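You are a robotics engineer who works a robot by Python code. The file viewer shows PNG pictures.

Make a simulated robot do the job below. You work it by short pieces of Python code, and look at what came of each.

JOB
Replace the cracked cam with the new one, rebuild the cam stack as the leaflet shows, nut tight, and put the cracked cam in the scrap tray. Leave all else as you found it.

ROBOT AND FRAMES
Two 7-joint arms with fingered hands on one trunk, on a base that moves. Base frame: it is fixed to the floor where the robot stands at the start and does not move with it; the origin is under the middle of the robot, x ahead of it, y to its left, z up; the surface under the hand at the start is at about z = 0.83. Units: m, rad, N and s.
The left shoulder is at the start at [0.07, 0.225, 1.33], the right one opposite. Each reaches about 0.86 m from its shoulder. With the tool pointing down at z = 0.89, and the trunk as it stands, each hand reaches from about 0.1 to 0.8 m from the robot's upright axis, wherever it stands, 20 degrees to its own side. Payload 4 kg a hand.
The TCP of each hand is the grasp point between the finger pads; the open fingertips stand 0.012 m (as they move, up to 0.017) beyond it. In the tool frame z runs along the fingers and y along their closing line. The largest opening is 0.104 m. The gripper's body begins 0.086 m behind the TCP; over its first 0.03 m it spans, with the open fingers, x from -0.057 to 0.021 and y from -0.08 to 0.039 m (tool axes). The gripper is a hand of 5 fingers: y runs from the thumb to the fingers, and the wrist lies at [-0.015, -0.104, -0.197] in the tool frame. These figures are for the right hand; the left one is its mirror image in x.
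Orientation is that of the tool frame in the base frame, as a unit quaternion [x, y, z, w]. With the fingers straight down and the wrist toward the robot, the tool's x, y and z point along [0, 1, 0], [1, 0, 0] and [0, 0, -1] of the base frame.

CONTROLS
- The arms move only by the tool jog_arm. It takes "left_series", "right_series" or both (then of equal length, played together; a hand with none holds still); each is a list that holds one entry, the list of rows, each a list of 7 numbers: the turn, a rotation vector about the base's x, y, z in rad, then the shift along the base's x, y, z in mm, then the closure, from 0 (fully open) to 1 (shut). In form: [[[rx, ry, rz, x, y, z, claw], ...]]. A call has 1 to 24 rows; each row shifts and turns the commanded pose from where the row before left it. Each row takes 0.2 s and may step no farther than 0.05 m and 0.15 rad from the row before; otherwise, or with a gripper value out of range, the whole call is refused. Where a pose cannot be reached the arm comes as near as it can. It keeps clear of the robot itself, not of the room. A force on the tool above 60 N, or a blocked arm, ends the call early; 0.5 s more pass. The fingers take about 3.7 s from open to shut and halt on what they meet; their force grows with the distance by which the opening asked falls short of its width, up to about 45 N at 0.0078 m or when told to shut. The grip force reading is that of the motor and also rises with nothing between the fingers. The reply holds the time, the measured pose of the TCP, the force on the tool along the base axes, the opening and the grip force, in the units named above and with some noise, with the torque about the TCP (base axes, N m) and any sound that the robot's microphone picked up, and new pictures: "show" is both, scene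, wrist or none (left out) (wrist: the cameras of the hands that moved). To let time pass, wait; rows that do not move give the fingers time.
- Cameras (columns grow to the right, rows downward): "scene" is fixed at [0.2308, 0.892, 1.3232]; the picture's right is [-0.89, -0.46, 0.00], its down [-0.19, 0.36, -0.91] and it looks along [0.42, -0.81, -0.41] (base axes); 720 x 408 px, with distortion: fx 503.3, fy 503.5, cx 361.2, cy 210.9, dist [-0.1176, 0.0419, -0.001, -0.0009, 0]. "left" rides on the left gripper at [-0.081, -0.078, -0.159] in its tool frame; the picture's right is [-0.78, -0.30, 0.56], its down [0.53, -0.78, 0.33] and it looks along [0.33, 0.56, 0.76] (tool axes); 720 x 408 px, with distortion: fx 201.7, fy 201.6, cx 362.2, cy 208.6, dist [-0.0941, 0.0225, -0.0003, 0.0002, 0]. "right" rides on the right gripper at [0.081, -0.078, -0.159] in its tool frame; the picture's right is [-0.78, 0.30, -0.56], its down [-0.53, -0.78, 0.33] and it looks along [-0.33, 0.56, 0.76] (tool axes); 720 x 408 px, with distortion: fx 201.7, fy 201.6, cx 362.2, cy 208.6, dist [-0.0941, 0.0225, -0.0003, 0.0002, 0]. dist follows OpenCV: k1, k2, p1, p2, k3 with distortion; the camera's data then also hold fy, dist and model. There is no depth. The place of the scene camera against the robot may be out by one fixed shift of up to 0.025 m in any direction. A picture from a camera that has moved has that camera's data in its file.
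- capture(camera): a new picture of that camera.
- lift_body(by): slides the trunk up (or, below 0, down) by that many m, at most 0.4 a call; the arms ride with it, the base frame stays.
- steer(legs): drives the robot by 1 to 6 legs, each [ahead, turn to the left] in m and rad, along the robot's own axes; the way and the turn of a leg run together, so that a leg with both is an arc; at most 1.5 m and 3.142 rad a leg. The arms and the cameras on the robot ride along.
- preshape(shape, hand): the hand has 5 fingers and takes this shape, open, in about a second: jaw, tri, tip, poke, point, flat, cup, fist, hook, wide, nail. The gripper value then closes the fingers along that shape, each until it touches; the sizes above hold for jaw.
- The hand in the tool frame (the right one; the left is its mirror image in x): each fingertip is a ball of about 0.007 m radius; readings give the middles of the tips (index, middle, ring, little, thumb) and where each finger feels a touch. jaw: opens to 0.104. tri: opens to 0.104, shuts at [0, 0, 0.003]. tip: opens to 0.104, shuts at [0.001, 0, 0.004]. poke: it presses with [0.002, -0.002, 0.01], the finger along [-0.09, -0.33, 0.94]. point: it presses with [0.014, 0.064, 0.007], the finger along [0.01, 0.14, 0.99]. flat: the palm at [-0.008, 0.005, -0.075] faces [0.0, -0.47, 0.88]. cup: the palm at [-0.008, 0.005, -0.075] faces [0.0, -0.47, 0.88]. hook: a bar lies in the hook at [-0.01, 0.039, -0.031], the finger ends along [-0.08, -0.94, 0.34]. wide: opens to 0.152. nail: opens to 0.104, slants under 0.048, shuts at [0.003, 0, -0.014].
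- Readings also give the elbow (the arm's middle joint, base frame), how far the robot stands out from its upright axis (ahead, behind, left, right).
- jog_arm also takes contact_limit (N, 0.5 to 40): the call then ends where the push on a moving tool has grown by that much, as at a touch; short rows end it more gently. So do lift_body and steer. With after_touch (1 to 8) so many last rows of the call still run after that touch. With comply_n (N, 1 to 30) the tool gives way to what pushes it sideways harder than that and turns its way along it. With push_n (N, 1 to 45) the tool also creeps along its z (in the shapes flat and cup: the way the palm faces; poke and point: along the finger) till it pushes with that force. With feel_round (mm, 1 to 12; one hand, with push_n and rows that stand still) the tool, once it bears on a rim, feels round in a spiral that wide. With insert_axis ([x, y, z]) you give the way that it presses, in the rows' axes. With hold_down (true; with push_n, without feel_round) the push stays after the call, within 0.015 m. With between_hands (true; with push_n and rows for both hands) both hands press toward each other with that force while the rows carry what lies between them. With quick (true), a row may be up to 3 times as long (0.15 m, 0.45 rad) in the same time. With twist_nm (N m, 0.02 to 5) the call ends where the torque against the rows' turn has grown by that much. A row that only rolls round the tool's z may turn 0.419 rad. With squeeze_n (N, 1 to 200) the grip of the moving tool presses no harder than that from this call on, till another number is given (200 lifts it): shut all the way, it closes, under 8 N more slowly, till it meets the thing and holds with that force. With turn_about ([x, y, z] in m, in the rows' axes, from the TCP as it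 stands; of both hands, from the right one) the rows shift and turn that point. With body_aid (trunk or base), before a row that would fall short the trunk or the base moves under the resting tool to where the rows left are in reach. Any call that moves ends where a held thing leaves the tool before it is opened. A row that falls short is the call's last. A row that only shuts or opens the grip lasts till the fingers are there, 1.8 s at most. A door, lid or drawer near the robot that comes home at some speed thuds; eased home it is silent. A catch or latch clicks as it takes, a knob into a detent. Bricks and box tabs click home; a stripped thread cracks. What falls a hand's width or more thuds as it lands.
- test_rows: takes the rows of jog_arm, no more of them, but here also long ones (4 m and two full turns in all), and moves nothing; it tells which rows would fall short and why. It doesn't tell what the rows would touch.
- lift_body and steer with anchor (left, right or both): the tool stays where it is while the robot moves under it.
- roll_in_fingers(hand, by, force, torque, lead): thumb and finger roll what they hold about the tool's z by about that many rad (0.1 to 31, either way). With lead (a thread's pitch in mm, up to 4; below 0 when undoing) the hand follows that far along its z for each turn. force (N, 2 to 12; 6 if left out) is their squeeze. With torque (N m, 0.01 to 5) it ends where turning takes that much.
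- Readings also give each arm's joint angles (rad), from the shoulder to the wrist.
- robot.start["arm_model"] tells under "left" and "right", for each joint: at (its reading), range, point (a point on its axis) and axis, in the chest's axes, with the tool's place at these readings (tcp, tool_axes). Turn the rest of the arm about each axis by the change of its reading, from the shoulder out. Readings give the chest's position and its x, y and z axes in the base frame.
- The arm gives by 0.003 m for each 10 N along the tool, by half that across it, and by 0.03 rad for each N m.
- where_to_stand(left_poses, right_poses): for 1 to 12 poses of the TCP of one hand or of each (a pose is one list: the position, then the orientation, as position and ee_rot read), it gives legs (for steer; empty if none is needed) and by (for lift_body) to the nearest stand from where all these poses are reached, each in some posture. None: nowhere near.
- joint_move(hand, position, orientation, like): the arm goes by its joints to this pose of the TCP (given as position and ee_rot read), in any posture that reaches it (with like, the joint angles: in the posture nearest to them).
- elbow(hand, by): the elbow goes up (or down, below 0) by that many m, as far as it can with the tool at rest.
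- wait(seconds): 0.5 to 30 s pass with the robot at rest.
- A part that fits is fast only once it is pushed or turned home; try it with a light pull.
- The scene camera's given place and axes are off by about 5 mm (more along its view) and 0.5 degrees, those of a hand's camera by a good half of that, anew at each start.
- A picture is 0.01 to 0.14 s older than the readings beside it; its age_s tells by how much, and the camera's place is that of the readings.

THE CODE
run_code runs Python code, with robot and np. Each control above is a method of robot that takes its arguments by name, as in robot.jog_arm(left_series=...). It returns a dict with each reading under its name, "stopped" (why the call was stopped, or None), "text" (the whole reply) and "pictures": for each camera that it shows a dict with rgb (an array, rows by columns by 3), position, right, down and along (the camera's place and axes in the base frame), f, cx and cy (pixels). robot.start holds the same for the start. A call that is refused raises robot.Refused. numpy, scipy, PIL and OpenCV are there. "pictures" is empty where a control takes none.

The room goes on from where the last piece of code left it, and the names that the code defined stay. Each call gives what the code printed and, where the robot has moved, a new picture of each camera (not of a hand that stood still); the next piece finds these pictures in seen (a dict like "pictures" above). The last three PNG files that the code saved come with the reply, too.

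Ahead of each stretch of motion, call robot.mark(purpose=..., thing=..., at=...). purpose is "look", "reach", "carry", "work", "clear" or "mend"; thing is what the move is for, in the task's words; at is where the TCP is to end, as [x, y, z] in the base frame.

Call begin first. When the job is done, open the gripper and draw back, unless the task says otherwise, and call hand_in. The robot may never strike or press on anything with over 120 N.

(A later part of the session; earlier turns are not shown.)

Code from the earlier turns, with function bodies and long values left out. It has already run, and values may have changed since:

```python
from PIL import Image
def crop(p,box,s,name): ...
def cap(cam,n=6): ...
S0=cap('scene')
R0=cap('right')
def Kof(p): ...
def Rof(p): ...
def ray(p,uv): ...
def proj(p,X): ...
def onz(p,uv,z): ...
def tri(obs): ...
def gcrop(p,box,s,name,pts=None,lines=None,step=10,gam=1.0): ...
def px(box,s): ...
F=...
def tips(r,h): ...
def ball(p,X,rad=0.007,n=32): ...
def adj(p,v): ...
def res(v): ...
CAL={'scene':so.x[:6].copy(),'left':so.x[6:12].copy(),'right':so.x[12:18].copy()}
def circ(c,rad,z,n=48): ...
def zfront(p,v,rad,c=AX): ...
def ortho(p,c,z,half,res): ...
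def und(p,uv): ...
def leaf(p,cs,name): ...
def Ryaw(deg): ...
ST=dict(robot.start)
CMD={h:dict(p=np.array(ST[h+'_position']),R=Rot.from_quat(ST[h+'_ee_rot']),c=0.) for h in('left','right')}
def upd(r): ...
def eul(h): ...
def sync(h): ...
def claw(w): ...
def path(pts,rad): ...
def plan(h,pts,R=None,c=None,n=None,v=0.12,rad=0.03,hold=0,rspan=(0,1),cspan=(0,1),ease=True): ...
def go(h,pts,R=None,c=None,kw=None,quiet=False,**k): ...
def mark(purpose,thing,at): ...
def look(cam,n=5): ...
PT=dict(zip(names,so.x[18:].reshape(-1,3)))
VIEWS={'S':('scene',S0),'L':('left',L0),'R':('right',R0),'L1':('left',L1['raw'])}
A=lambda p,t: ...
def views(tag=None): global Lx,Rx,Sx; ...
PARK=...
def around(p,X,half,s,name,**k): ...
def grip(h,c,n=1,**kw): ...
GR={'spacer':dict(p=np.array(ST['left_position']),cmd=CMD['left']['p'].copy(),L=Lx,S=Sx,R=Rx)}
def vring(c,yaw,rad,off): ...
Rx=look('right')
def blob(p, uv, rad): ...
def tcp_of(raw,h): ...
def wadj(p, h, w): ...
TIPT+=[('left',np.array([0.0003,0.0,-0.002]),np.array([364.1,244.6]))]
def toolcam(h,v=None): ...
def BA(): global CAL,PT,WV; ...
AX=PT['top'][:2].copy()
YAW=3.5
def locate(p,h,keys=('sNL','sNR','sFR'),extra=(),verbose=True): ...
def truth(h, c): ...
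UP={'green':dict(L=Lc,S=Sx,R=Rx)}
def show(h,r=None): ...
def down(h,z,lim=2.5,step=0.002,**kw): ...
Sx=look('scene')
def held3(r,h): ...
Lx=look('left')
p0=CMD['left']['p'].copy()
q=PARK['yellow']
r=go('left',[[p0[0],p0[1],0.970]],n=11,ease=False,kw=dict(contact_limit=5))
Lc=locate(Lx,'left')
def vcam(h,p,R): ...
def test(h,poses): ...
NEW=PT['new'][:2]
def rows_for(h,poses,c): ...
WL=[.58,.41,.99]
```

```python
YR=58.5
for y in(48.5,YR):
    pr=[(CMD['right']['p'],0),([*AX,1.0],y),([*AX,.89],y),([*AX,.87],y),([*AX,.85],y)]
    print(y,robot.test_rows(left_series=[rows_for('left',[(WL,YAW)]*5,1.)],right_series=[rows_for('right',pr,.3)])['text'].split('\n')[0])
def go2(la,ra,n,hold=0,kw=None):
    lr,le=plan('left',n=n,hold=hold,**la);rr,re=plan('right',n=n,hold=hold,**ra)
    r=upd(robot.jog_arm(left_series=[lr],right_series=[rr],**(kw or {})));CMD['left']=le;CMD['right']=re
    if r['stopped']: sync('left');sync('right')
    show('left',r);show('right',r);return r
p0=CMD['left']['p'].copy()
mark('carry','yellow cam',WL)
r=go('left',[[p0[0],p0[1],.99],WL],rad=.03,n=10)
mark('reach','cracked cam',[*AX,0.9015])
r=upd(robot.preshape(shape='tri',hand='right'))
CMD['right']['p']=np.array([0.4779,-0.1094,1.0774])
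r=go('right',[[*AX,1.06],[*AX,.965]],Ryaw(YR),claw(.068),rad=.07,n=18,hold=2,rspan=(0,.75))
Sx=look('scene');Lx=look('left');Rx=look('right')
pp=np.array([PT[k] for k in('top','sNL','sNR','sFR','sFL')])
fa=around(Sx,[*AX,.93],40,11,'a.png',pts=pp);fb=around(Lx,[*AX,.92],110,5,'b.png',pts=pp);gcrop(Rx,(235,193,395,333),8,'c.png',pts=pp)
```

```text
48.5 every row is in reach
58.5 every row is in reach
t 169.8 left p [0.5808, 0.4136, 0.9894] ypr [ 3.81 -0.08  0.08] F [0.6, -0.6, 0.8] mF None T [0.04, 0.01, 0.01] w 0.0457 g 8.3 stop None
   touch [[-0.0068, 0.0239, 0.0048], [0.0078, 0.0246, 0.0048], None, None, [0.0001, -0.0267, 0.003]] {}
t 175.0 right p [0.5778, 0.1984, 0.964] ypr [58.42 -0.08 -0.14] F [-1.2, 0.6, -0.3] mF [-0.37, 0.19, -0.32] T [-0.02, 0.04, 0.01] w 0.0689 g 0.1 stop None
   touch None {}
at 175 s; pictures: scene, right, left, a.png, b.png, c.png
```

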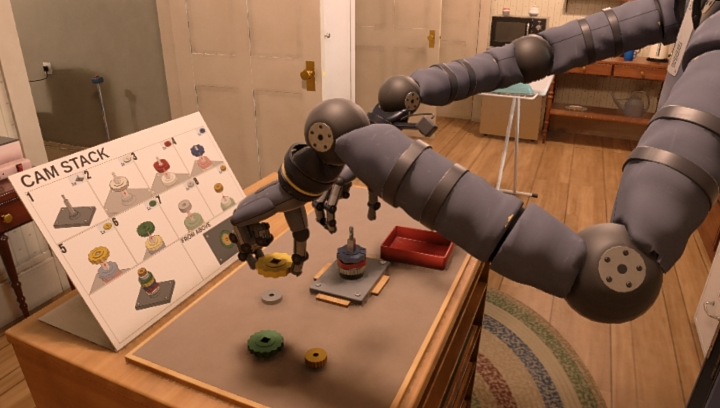

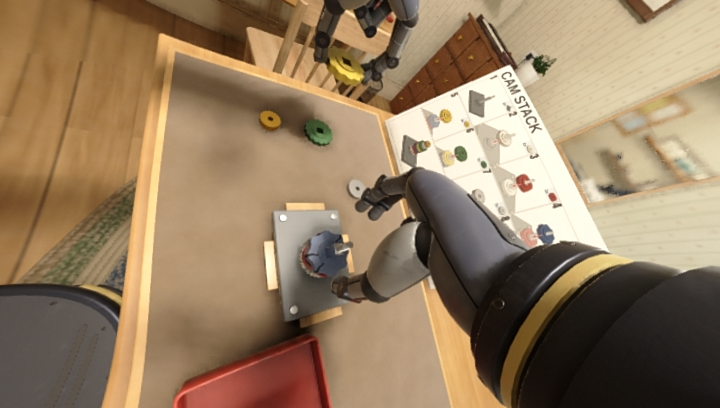

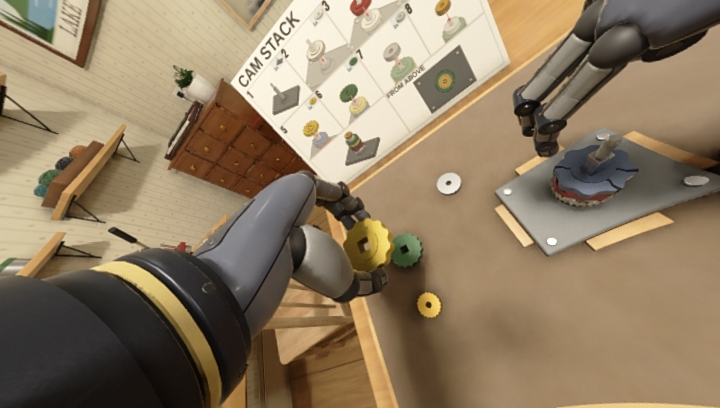

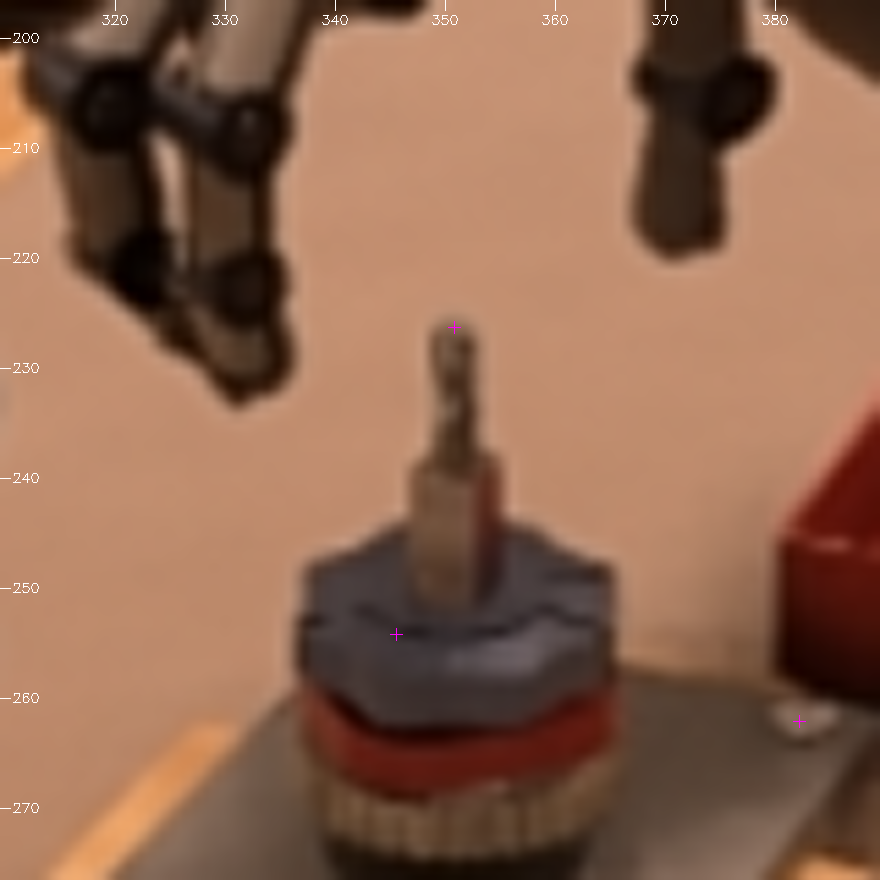

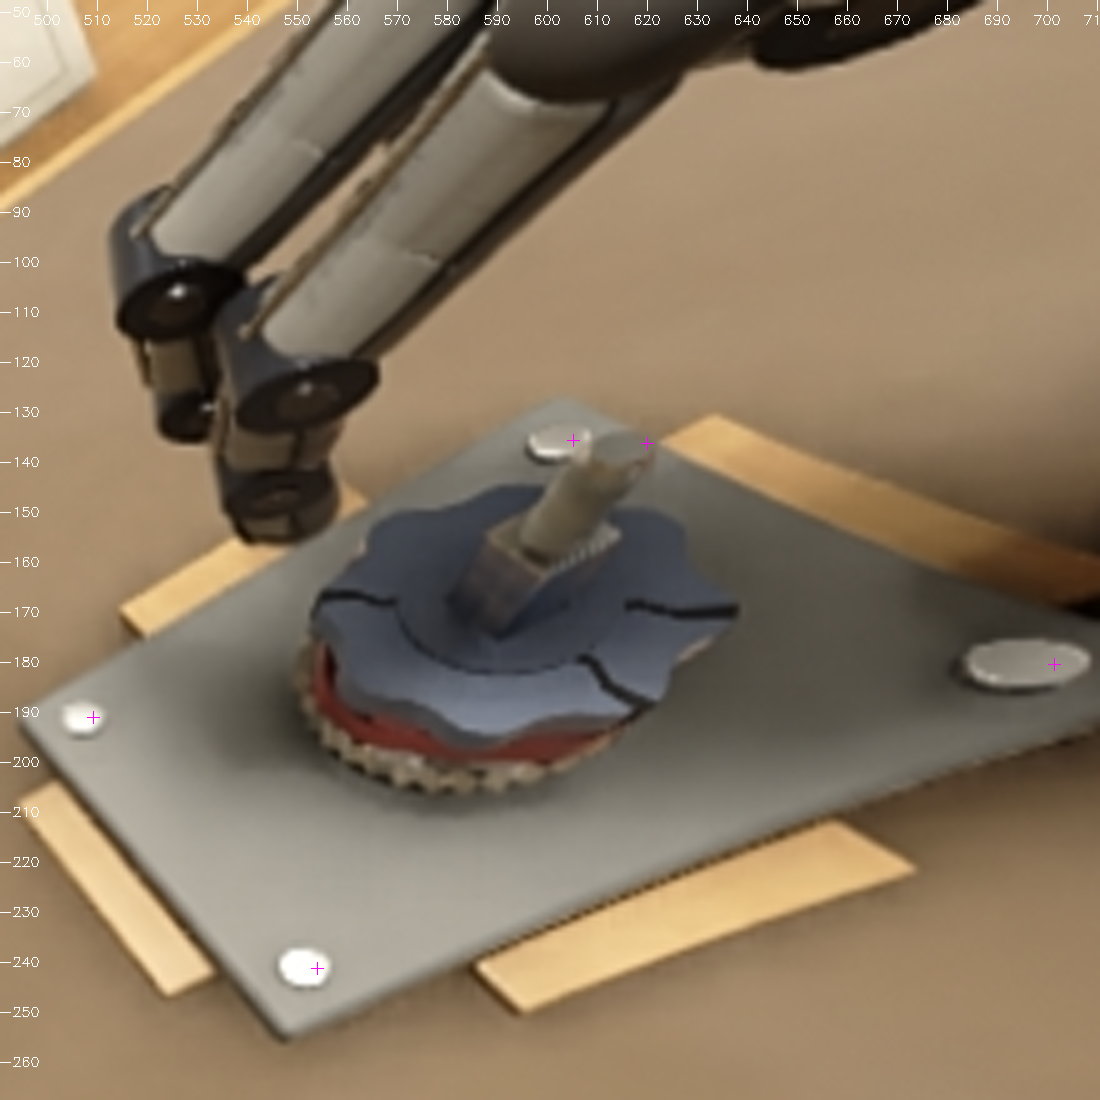

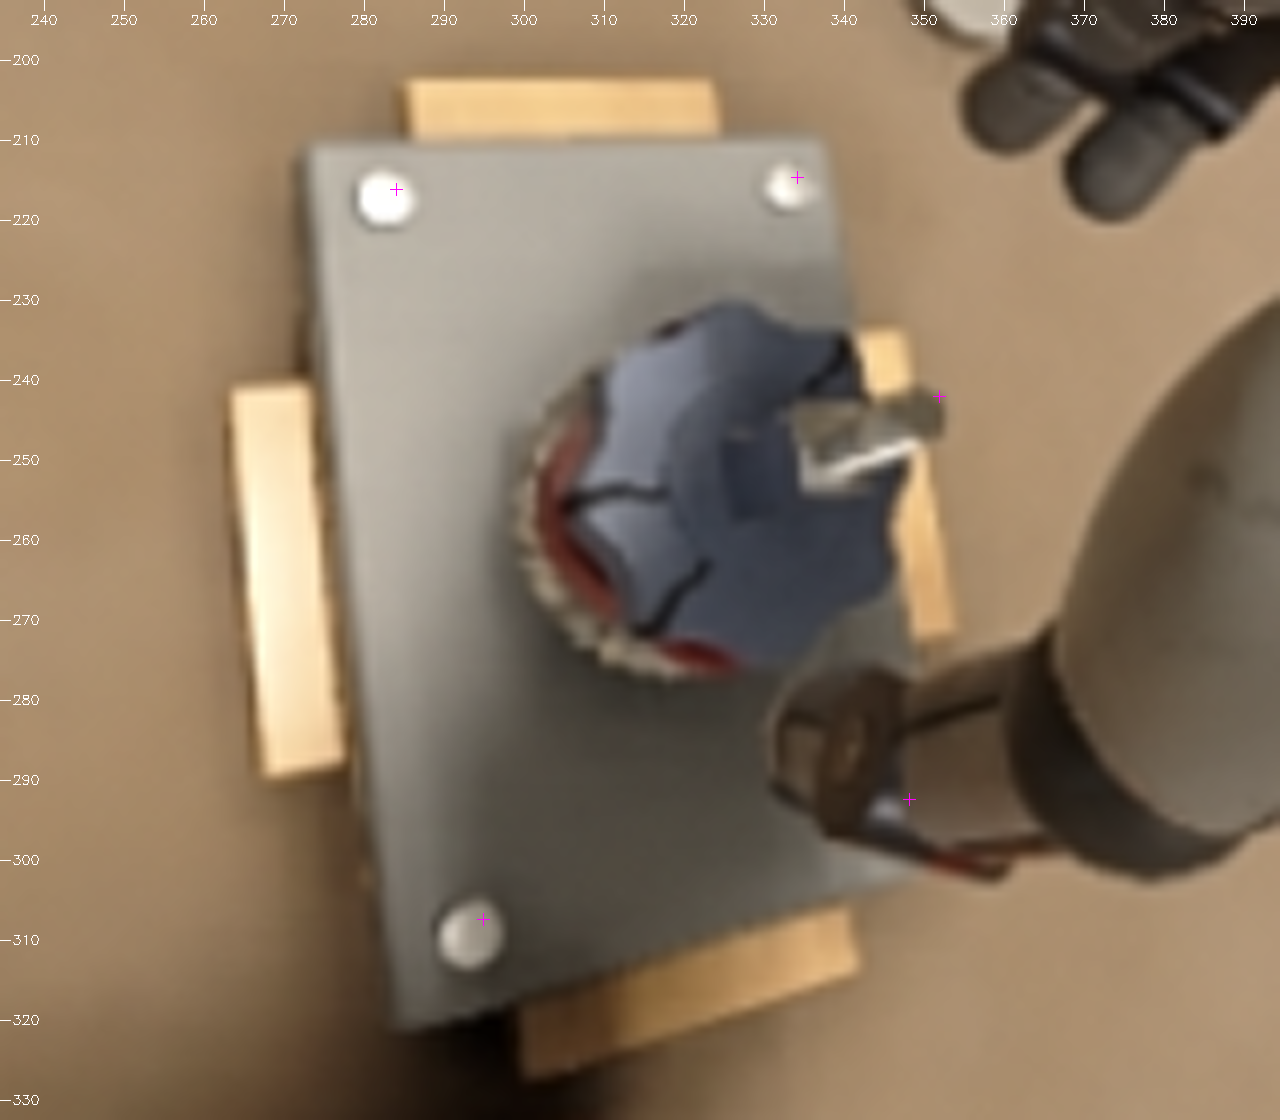

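```python
rr=px((235,193),8)
ob=dict(top=rr(917,413),sNL=rr(384,198),sFL=rr(789,186),sNR=rr(471,933))
Rc=locate(Rx,'right',keys=(),extra=[(PT[k],uv) for k,uv in ob.items()])
obl=dict(top=fb(622,447),sNL=fb(304,966),sFL=fb(82,717),sNR=fb(1026,663),sFR=fb(560,442))
Lc=locate(Lx,'left',keys=(),extra=[(PT[k],uv) for k,uv in obl.items()])
print(ST['right_fingertips'],ST['chest position'],ST['left_position'],ST['right_joint angles'])
T=Rc['tcp']+np.array(ST['right_fingertips'])@Rc['Rt'].T
print(T[0],tri([(Rc,rr(1008,108)),(Sx,fa(252,362))]))
print(proj(toolcam('right'),ST['right_fingertips'][:2]),rr(1008,108),rr(1112,173))
fa=around(Sx,[*AX,.93],40,11,'a.png',lines=[ball(Sx,x,.006) for x in T[[0,1,4]]])
fb=around(Lc,[*AX,.92],110,5,'b.png',lines=[ball(Lc,x,.006) for x in T[[0,1]]],pts=pp)
Image.fromarray(np.hstack([ortho(p,AX,.903,.035,.00012) for p in (Lc,Rc)])).save('c.png')
```

```text
seen TCP [0.5788 0.197  0.9649] off axis mm [ 1.3 -1.2] ypr [58.54  0.32 -0.2 ] w [ 2.4  1.7  1.2 -1.5  6.1  0.2] cost 12.7
seen TCP [0.58   0.4119 0.9894] off axis mm [  2.4 213.7] ypr [ 4.04 -0.26  0.21] w [-1.2 -2.2  0.4  2.8  0.1  0.2] cost 8.4
[[0.0087, 0.0406, 0.0037], [-0.0095, 0.0417, 0.0034], [-0.025, -0.0072, -0.0551], [-0.0368, -0.008, -0.0618], [-0.0004, -0.0405, 0.0032]] [0.0, -0.0004, 1.3286] [0.5797, 0.4136, 0.9899] [1.18, -0.147, -1.48, 0.908, 1.14, -0.805, 0.054]
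[0.59255844 0.2361773  0.96098298] (array([0.59213926, 0.23658847, 0.95996468]), [array([-0.38,  0.1 ]), array([-0.19, -0.17])])
[[361.08960936 206.22772005]
 [374.50410276 214.31897523]] [360.5625 206.0625] [373.5625 214.1875]
at 175 s; pictures: a.png, b.png, c.png
```

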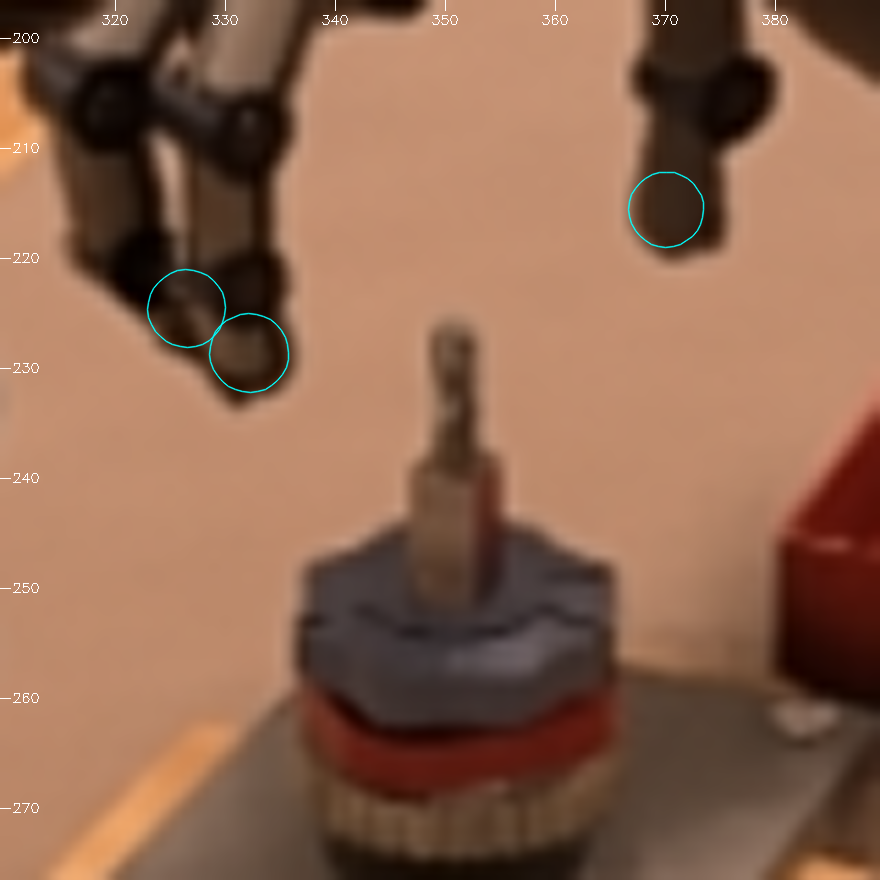

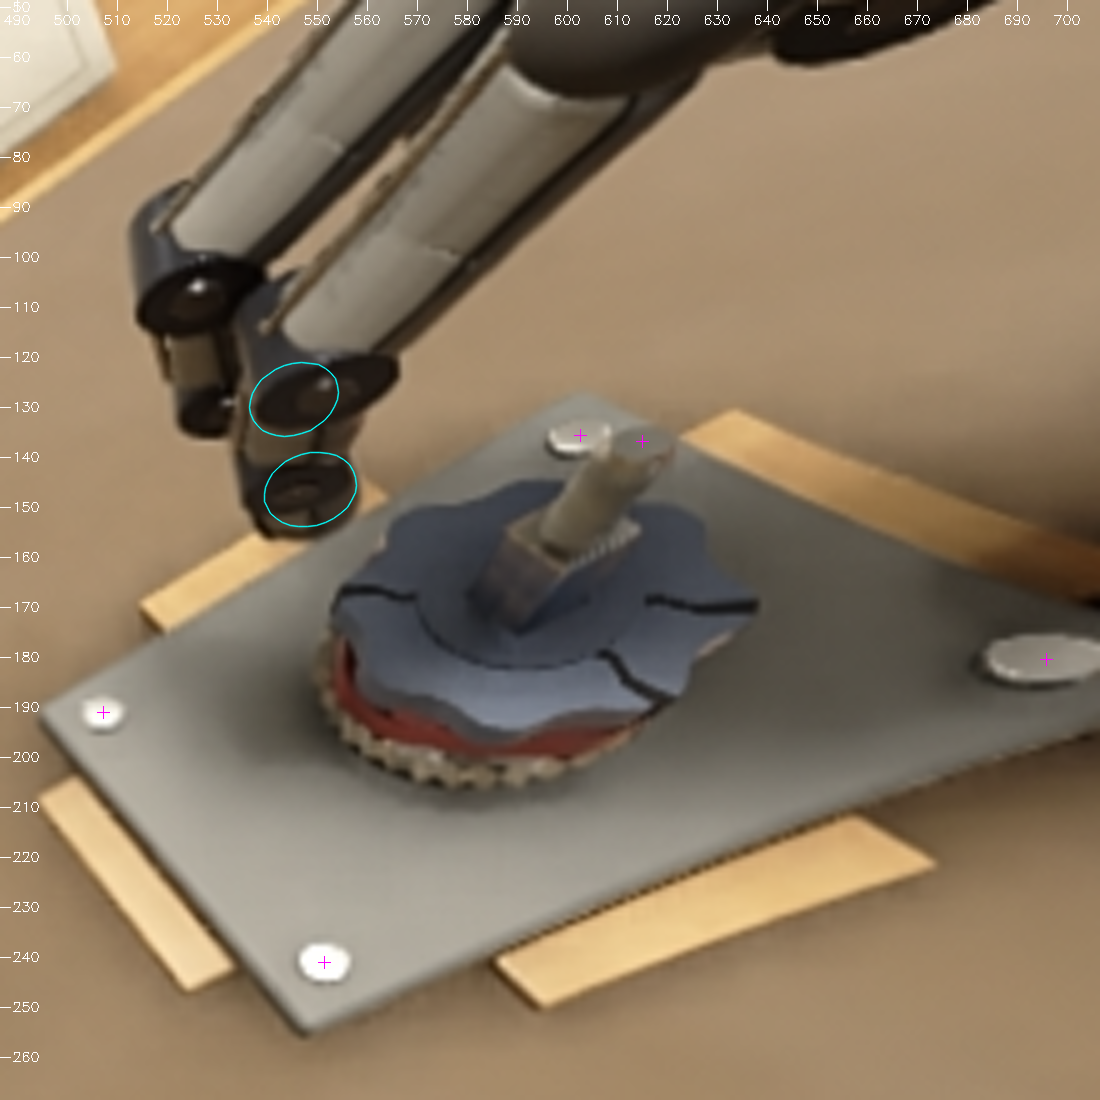

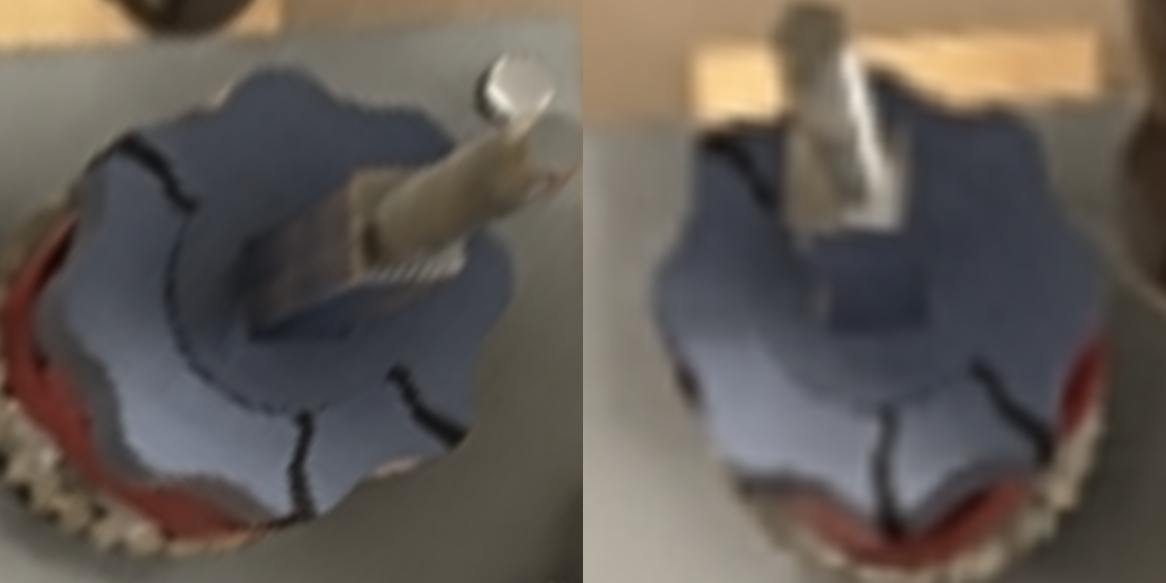

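```python
VIEWS['R1']=('right',Rx['raw'])
for k,uv in ob.items(): F[k]['R1']=uv
TIPT+=[('right',np.array(ST['right_fingertips'][0]),rr(1008,108)),('right',np.array(ST['right_fingertips'][1]),rr(1112,173))]
CMD['right']['p']=np.array([0.5781,0.1977,0.9645])
GCR=AX-0.0005*np.array([np.cos(np.radians(YR)),np.sin(np.radians(YR))])
r=go('right',[[*GCR,0.9015]],c=claw(.064),n=7,hold=2)
def viewsR():
    global Sx,Lx,Rx
    Sx=look('scene');Lx=look('left');Rx=look('right')
    gcrop(Sx,(312,195,392,275),12,'a.png');gcrop(Lx,(490,40,720,260),5,'b.png');gcrop(Rx,(250,193,400,333),8,'c.png',pts=pp)
sR=px((312,195),12);lR=px((490,40),5);rR=px((250,193),8)
viewsR();Rc=locate(Rx,'right',keys=('sNL','sNR'))
```

```text
t 177.0 right p [0.5771, 0.2006, 0.9014] ypr [58.42 -0.08 -0.14] F [-0.3, -0.9, 0.4] mF [0.11, -0.47, -0.22] T [-0.02, -0.03, -0.01] w 0.0652 g 0.1 stop None
   touch None {}
seen TCP [0.5791 0.1982 0.9024] off axis mm [1.6 0. ] ypr [ 5.875e+01 -1.000e-02 -3.700e-01] w [ 1.2  0.7  1.4 -1.7 -0.1  5.4] cost 4.8
at 177 s; pictures: scene, right, a.png, b.png, c.png
```

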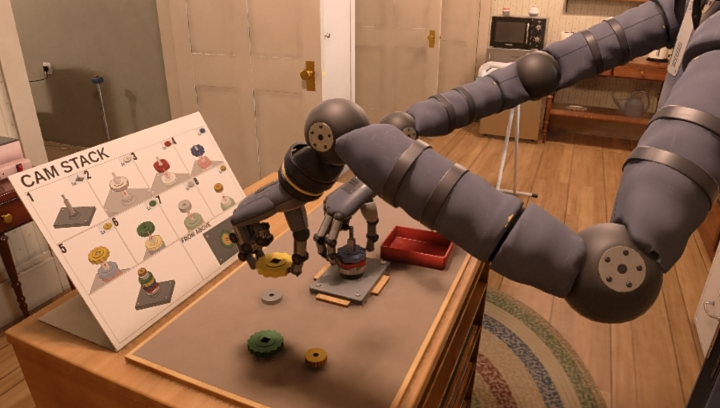

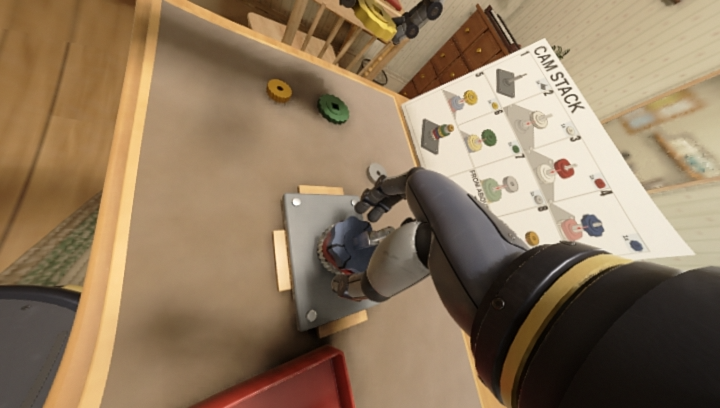

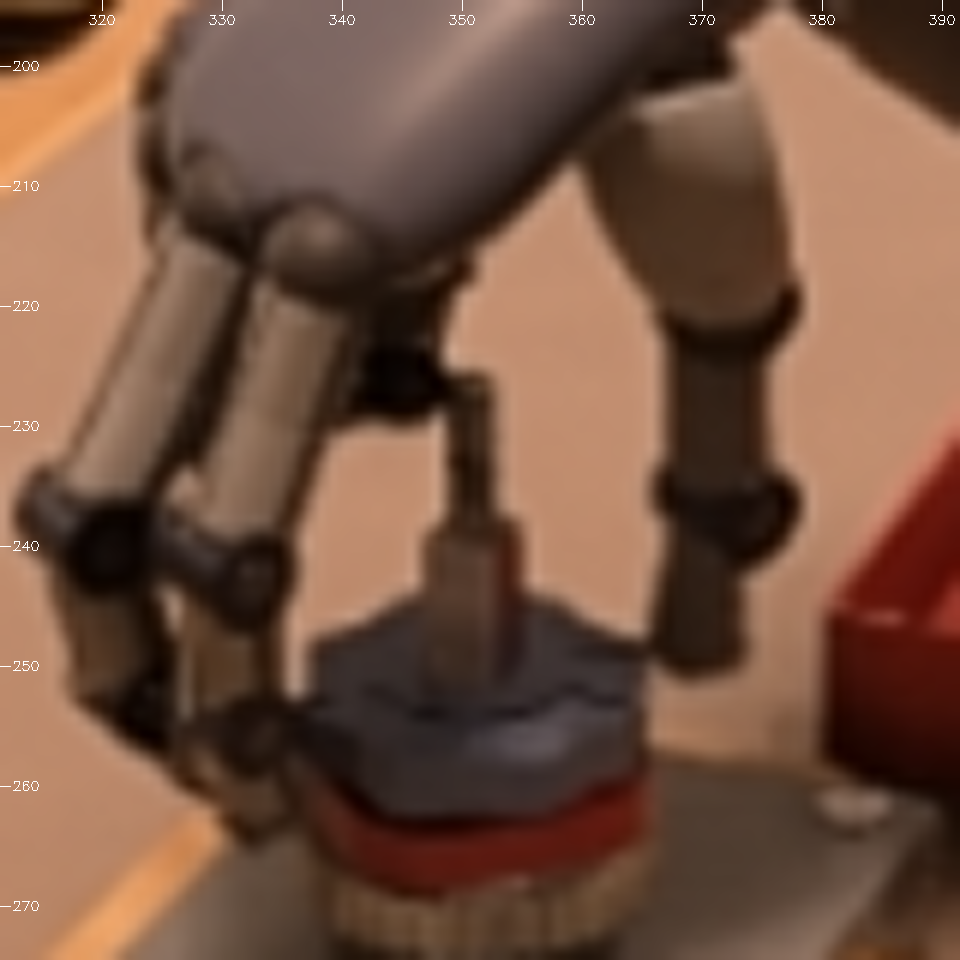

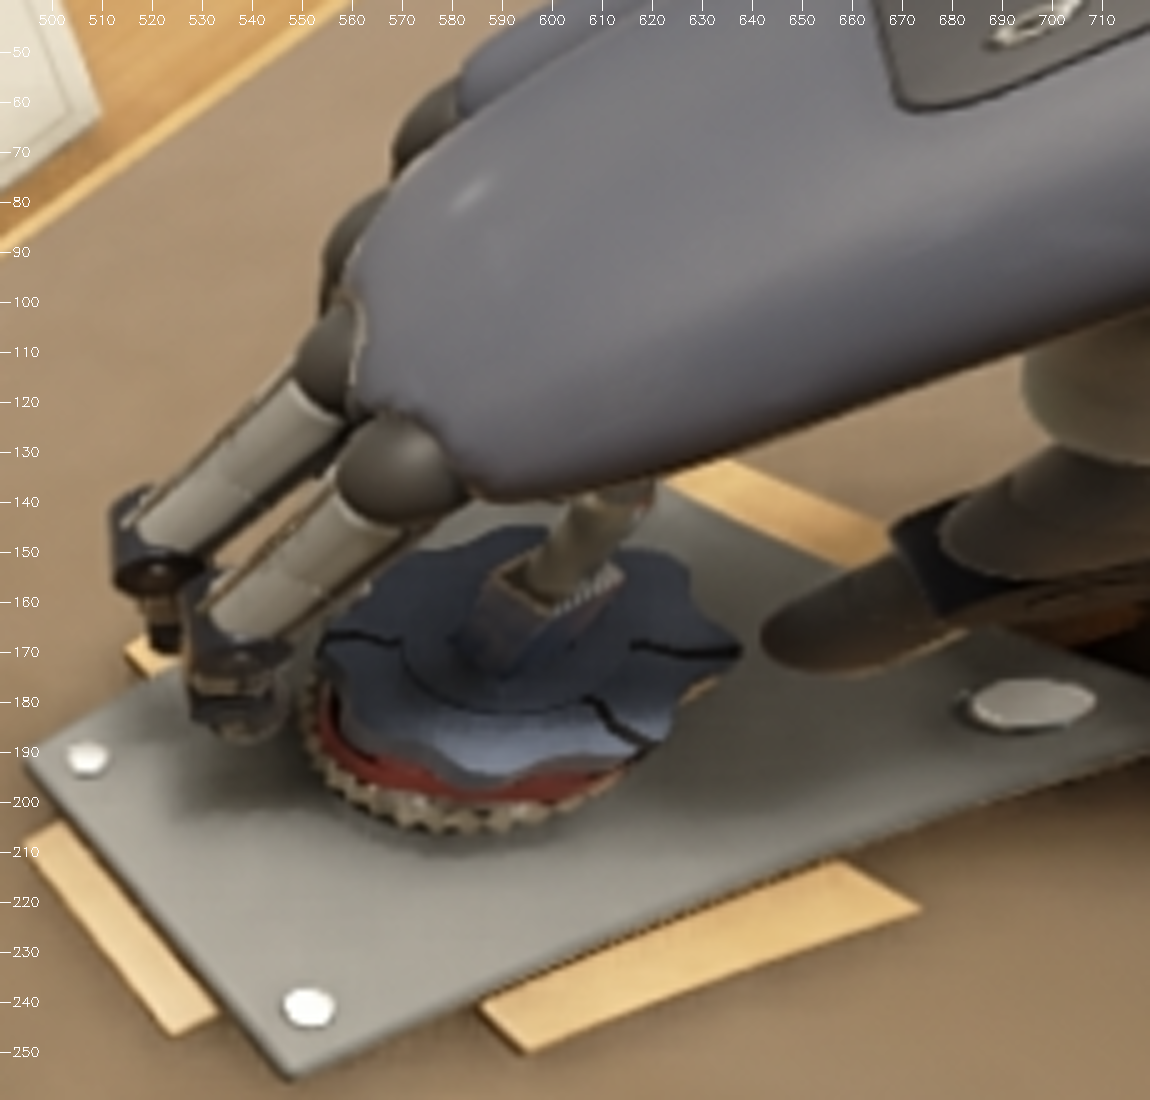

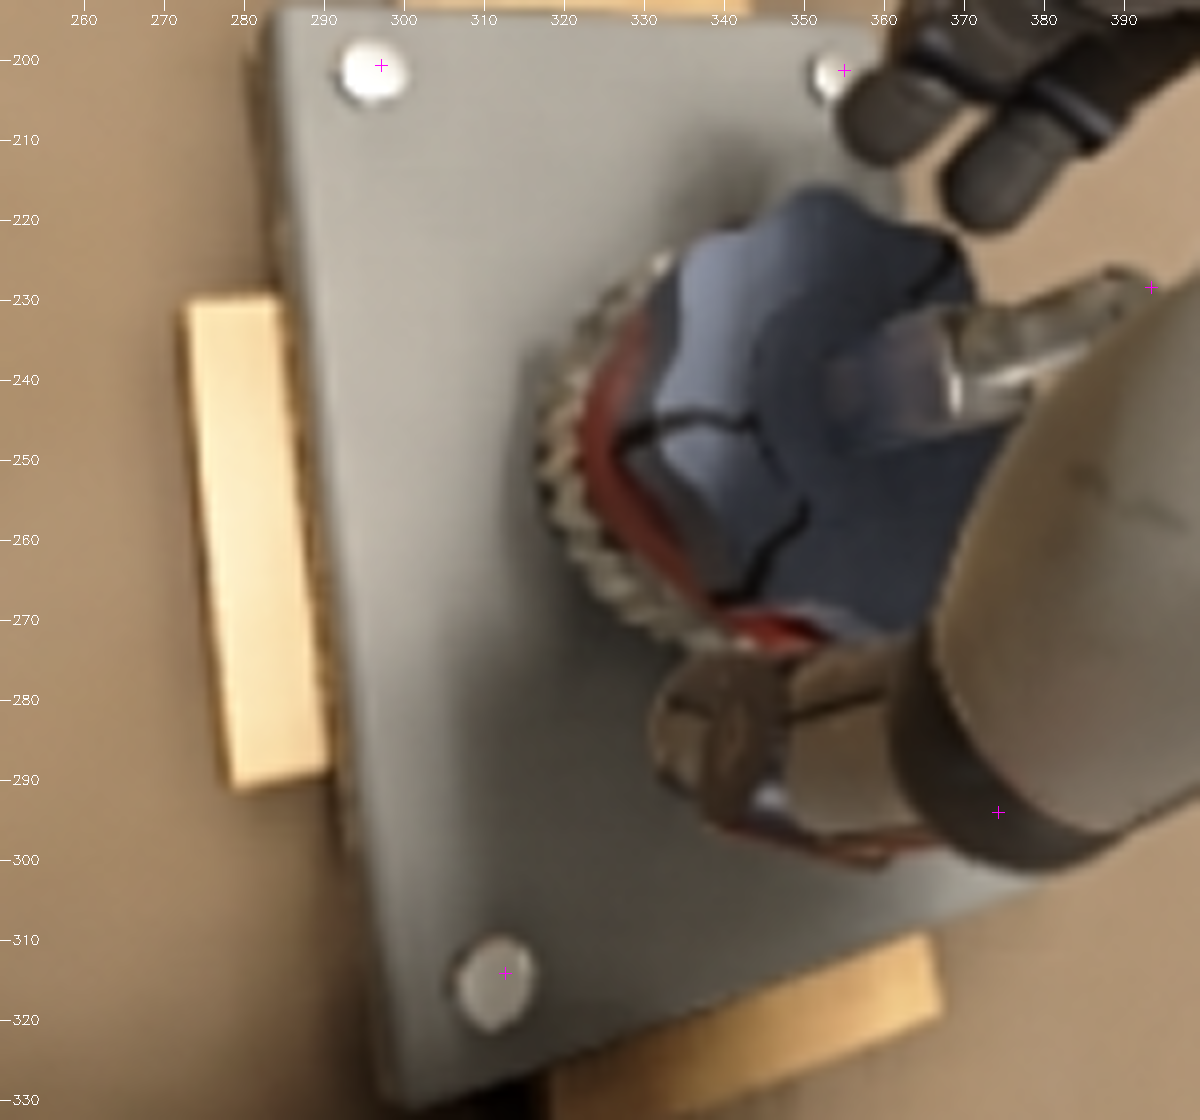

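```python
VIEWS['R2']=('right',Rx['raw'])
ob=dict(sNL=rR(373,72),sNR=rR(495,983),sFL=rR(838,75),cNL=rR(278,8),cNR=rR(403,1108),top=rR(1128,297))
for k,uv in ob.items():
    if k!='top':F[k]['R2']=uv
CAL0=dict(CAL);PT0=dict(PT)
BA()
AX=PT['top'][:2].copy();pp=np.array([PT[k] for k in('top','sNL','sNR','sFR','sFL')])
Rc=locate(Rx,'right',keys=(),extra=[(PT[k],uv) for k,uv in ob.items() if k[0]=='s'])
obl=dict(sNL=lR(309,1007),sFL=lR(87,758),sNR=lR(1032,703))
Lc=locate(Lx,'left',keys=(),extra=[(PT[k],uv) for k,uv in obl.items()])
Sx=A(Sx,'scene')
T=Rc['tcp']+np.array(ST['right_fingertips'])@Rc['Rt'].T
print(ST['right_fingertips'])
print('index',T[0],tri([(Rc,rR(885,118)),(Sx,sR(255,795))]))
print('thumb',T[4],tri([(Lc,lR(830,635)),(Sx,sR(695,635))]))
gcrop(Sx,(312,195,392,275),12,'a.png',lines=[ball(Sx,x,.006) for x in T[[0,1,4]]]);gcrop(Lc,(490,40,720,260),5,'b.png',lines=[ball(Lc,x,.006) for x in T[[0,1,4]]])
```

```text
43.15152838150214 252 108
[[ 0.0228 -0.0072 -0.0109 -0.0041  0.0072  0.0011]
 [ 0.0004  0.0007 -0.0002 -0.0022  0.0025  0.0047]
 [ 0.0032  0.0027  0.001  -0.0017 -0.0042 -0.0001]]
L [-0.2 -0.6 -0.5 -0.8 -0.4  0.3] [0.3912 0.2804 1.0684]
R [-0.3 -0.1 -0.1  0.7 -0.1  1.3] [ 0.4767 -0.1106  1.0768]
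L1 [-1.4 -0.3 -0.3 -0.5 -0.1  1.3] [0.5762 0.1983 0.977 ]
L2 [ 0.6 -0.2  0.7 -0.8  1.9 -1.3] [0.5774 0.1982 0.9508]
L4 [ 0.5 -0.  -0.4 -0.9  0.2  0.5] [0.5784 0.1991 0.956 ]
L3 [ 0.1 -0.2 -0.4  1.4  0.6 -0.1] [0.579  0.1982 0.9523]
L5 [-0.9 -0.2 -0.1  0.2 -0.8 -2.4] [0.5214 0.4158 0.8755]
L6 [ 0.5  0.3 -0.7  1.1  1.4 -1.1] [0.5772 0.1959 0.9397]
R1 [ 1.2  1.   0.9 -0.3  3.4 -0.1] [0.5776 0.1963 0.9646]
R2 [-0.   0.4  0.3  0.1 -0.   0.6] [0.5779 0.1979 0.9013]
top [0.5774 0.1979 0.9514] [0.0006 0.0005 0.0009]
sNL [0.5361 0.2533 0.8582] [0.0006 0.0006 0.001 ]
sNR [0.5432 0.1377 0.8583] [0.0006 0.0005 0.001 ]
sFL [0.6119 0.2582 0.8583] [0.0006 0.0006 0.001 ]
sFR [0.6191 0.1426 0.8583] [0.0007 0.0005 0.001 ]
cNL [0.5246 0.2635 0.8542] [0.0006 0.0006 0.0011]
cNR [0.5327 0.1261 0.8549] [0.0006 0.0006 0.0011]
cFL [0.622  0.27   0.8542] [0.0008 0.0007 0.0012]
cFR [0.6313 0.132  0.8536] [0.0008 0.0006 0.0014]
new [ 0.5317 -0.1946  0.8562] [0.0012 0.0015 0.0009]
seen TCP [0.5779 0.1978 0.9013] off axis mm [ 0.4 -0.1] ypr [ 5.844e+01 -1.000e-02 -2.800e-01] w [-0.1  0.3  0.4  0.  -0.2 -0.1] cost 0.2
seen TCP [0.5802 0.4118 0.9884] off axis mm [  2.8 213.9] ypr [ 3.94 -0.31  0.1 ] w [-0.9 -2.2 -0.7  1.  -0.5 -1.4] cost 2.2
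[[0.0094, 0.0394, 0.0043], [-0.0089, 0.0383, 0.0042], [-0.0246, -0.0071, -0.0556], [-0.0363, -0.0095, -0.0614], [0.0005, -0.0399, 0.0031]]
index [0.5904676  0.23630985 0.89686732] (array([0.59197221, 0.23604348, 0.89777085]), [array([ 0.84, -0.19]), array([0.38, 0.36])])
thumb [0.5565455  0.16408757 0.89840825] (array([0.55630917, 0.1682781 , 0.90065026]), [array([1.84, 0.19]), array([-0.44,  0.07])])
at 177 s; pictures: a.png, b.png
```

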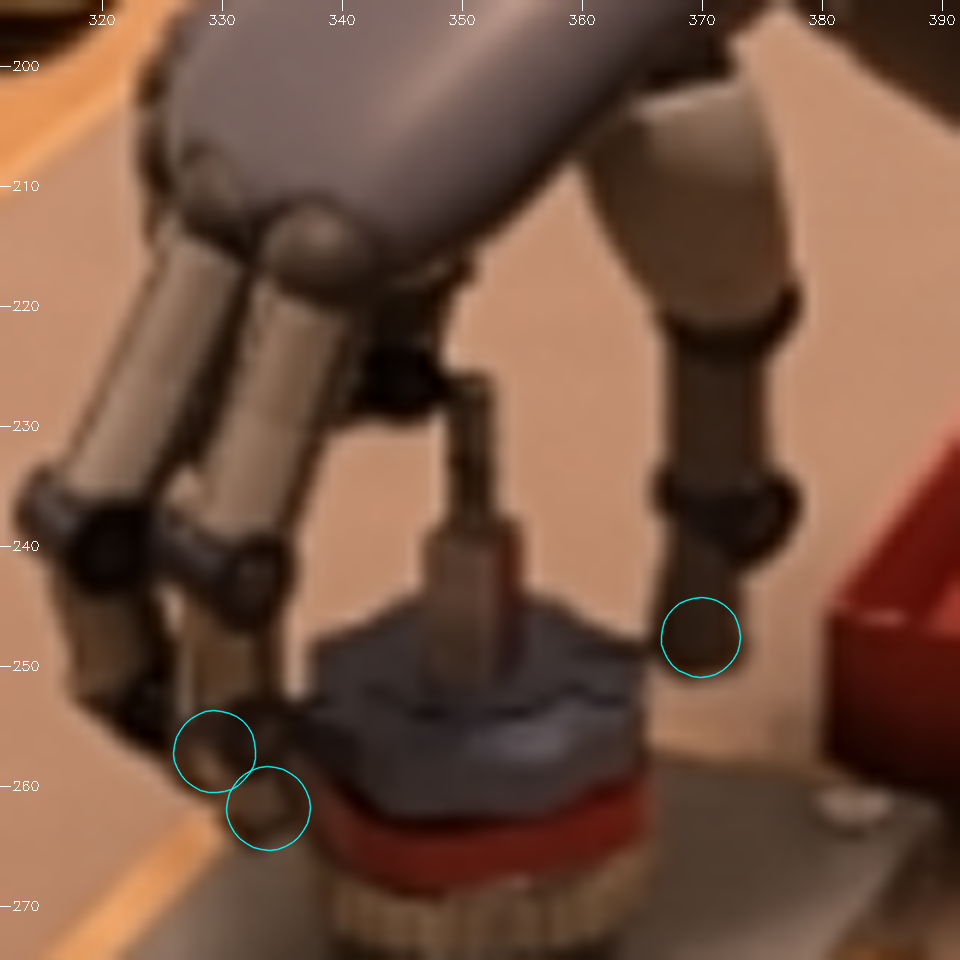

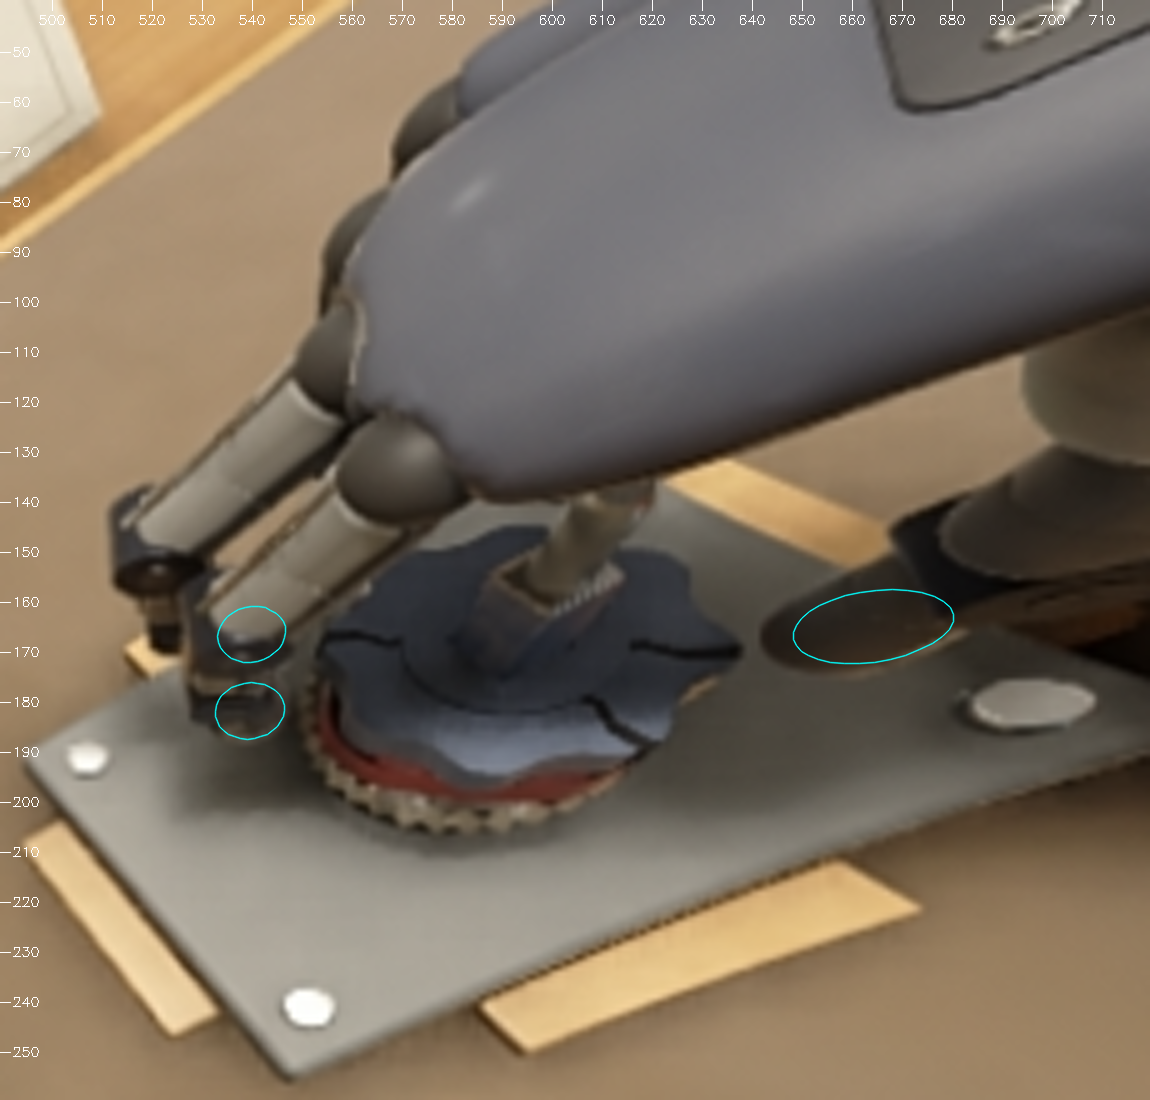

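```python
r=grip('right',1.0,n=2,squeeze_n=8)
assert held3(r,'right')
Rx=look('right');Rc=locate(Rx,'right',keys=('sNL','sNR'));GR['old']=dict(p=np.array(ST['right_position']),R=Rc,S=look('scene'),L=look('left'))
p0=CMD['right']['p'].copy();TR=np.array([0.505,0.048])
mark('carry','cracked cam',[*TR,0.858])
r=go('right',[[p0[0],p0[1],0.970]],n=14,ease=False,kw=dict(contact_limit=5))
viewsR();Rc=locate(Rx,'right',keys=('sNL','sNR','sFL'))
```

```text
t 178.9 right p [0.5771, 0.2011, 0.9014] ypr [58.42 -0.08 -0.14] F [0.3, 1.1, 0.7] mF [0.22, 0.44, 0.15] T [0.02, -0.01, 0.01] w 0.0431 g 7.4 stop None
   touch [[0.007, 0.0229, 0.0036], [-0.0068, 0.0229, 0.0037], None, None, [-0.0002, -0.027, 0.0028]] {}
seen TCP [0.5782 0.1982 0.9027] off axis mm [0.8 0.3] ypr [ 5.903e+01 -1.000e-02 -4.300e-01] w [ 0.3  0.3  1.7 -3.2 -0.1  9.9] cost 13.9
t 181.1 right p [0.5771, 0.1983, 0.935] ypr [58.42 -0.08 -0.14] F [0.2, 0.9, 1.5] mF None T [-0.01, 0.0, 0.01] w 0.0434 g 8.1 stop stopped in row 9 (right hand): the force on the tool changed by as much as was asked; the commanded pose now lies on the row's line, as far along as the tool got
   touch [[0.007, 0.023, 0.0034], [-0.006, 0.0232, 0.0042], None, None, [0.0001, -0.0264, 0.0033]] {}
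seen TCP [0.5774 0.1968 0.9363] off axis mm [ 0.  -1.1] ypr [ 5.889e+01 -2.000e-02 -2.500e-01] w [ 0.7 -0.2  1.1 -2.3  1.1  7.1] cost 7.5
at 181 s; pictures: scene, right, a.png, b.png, c.png
```

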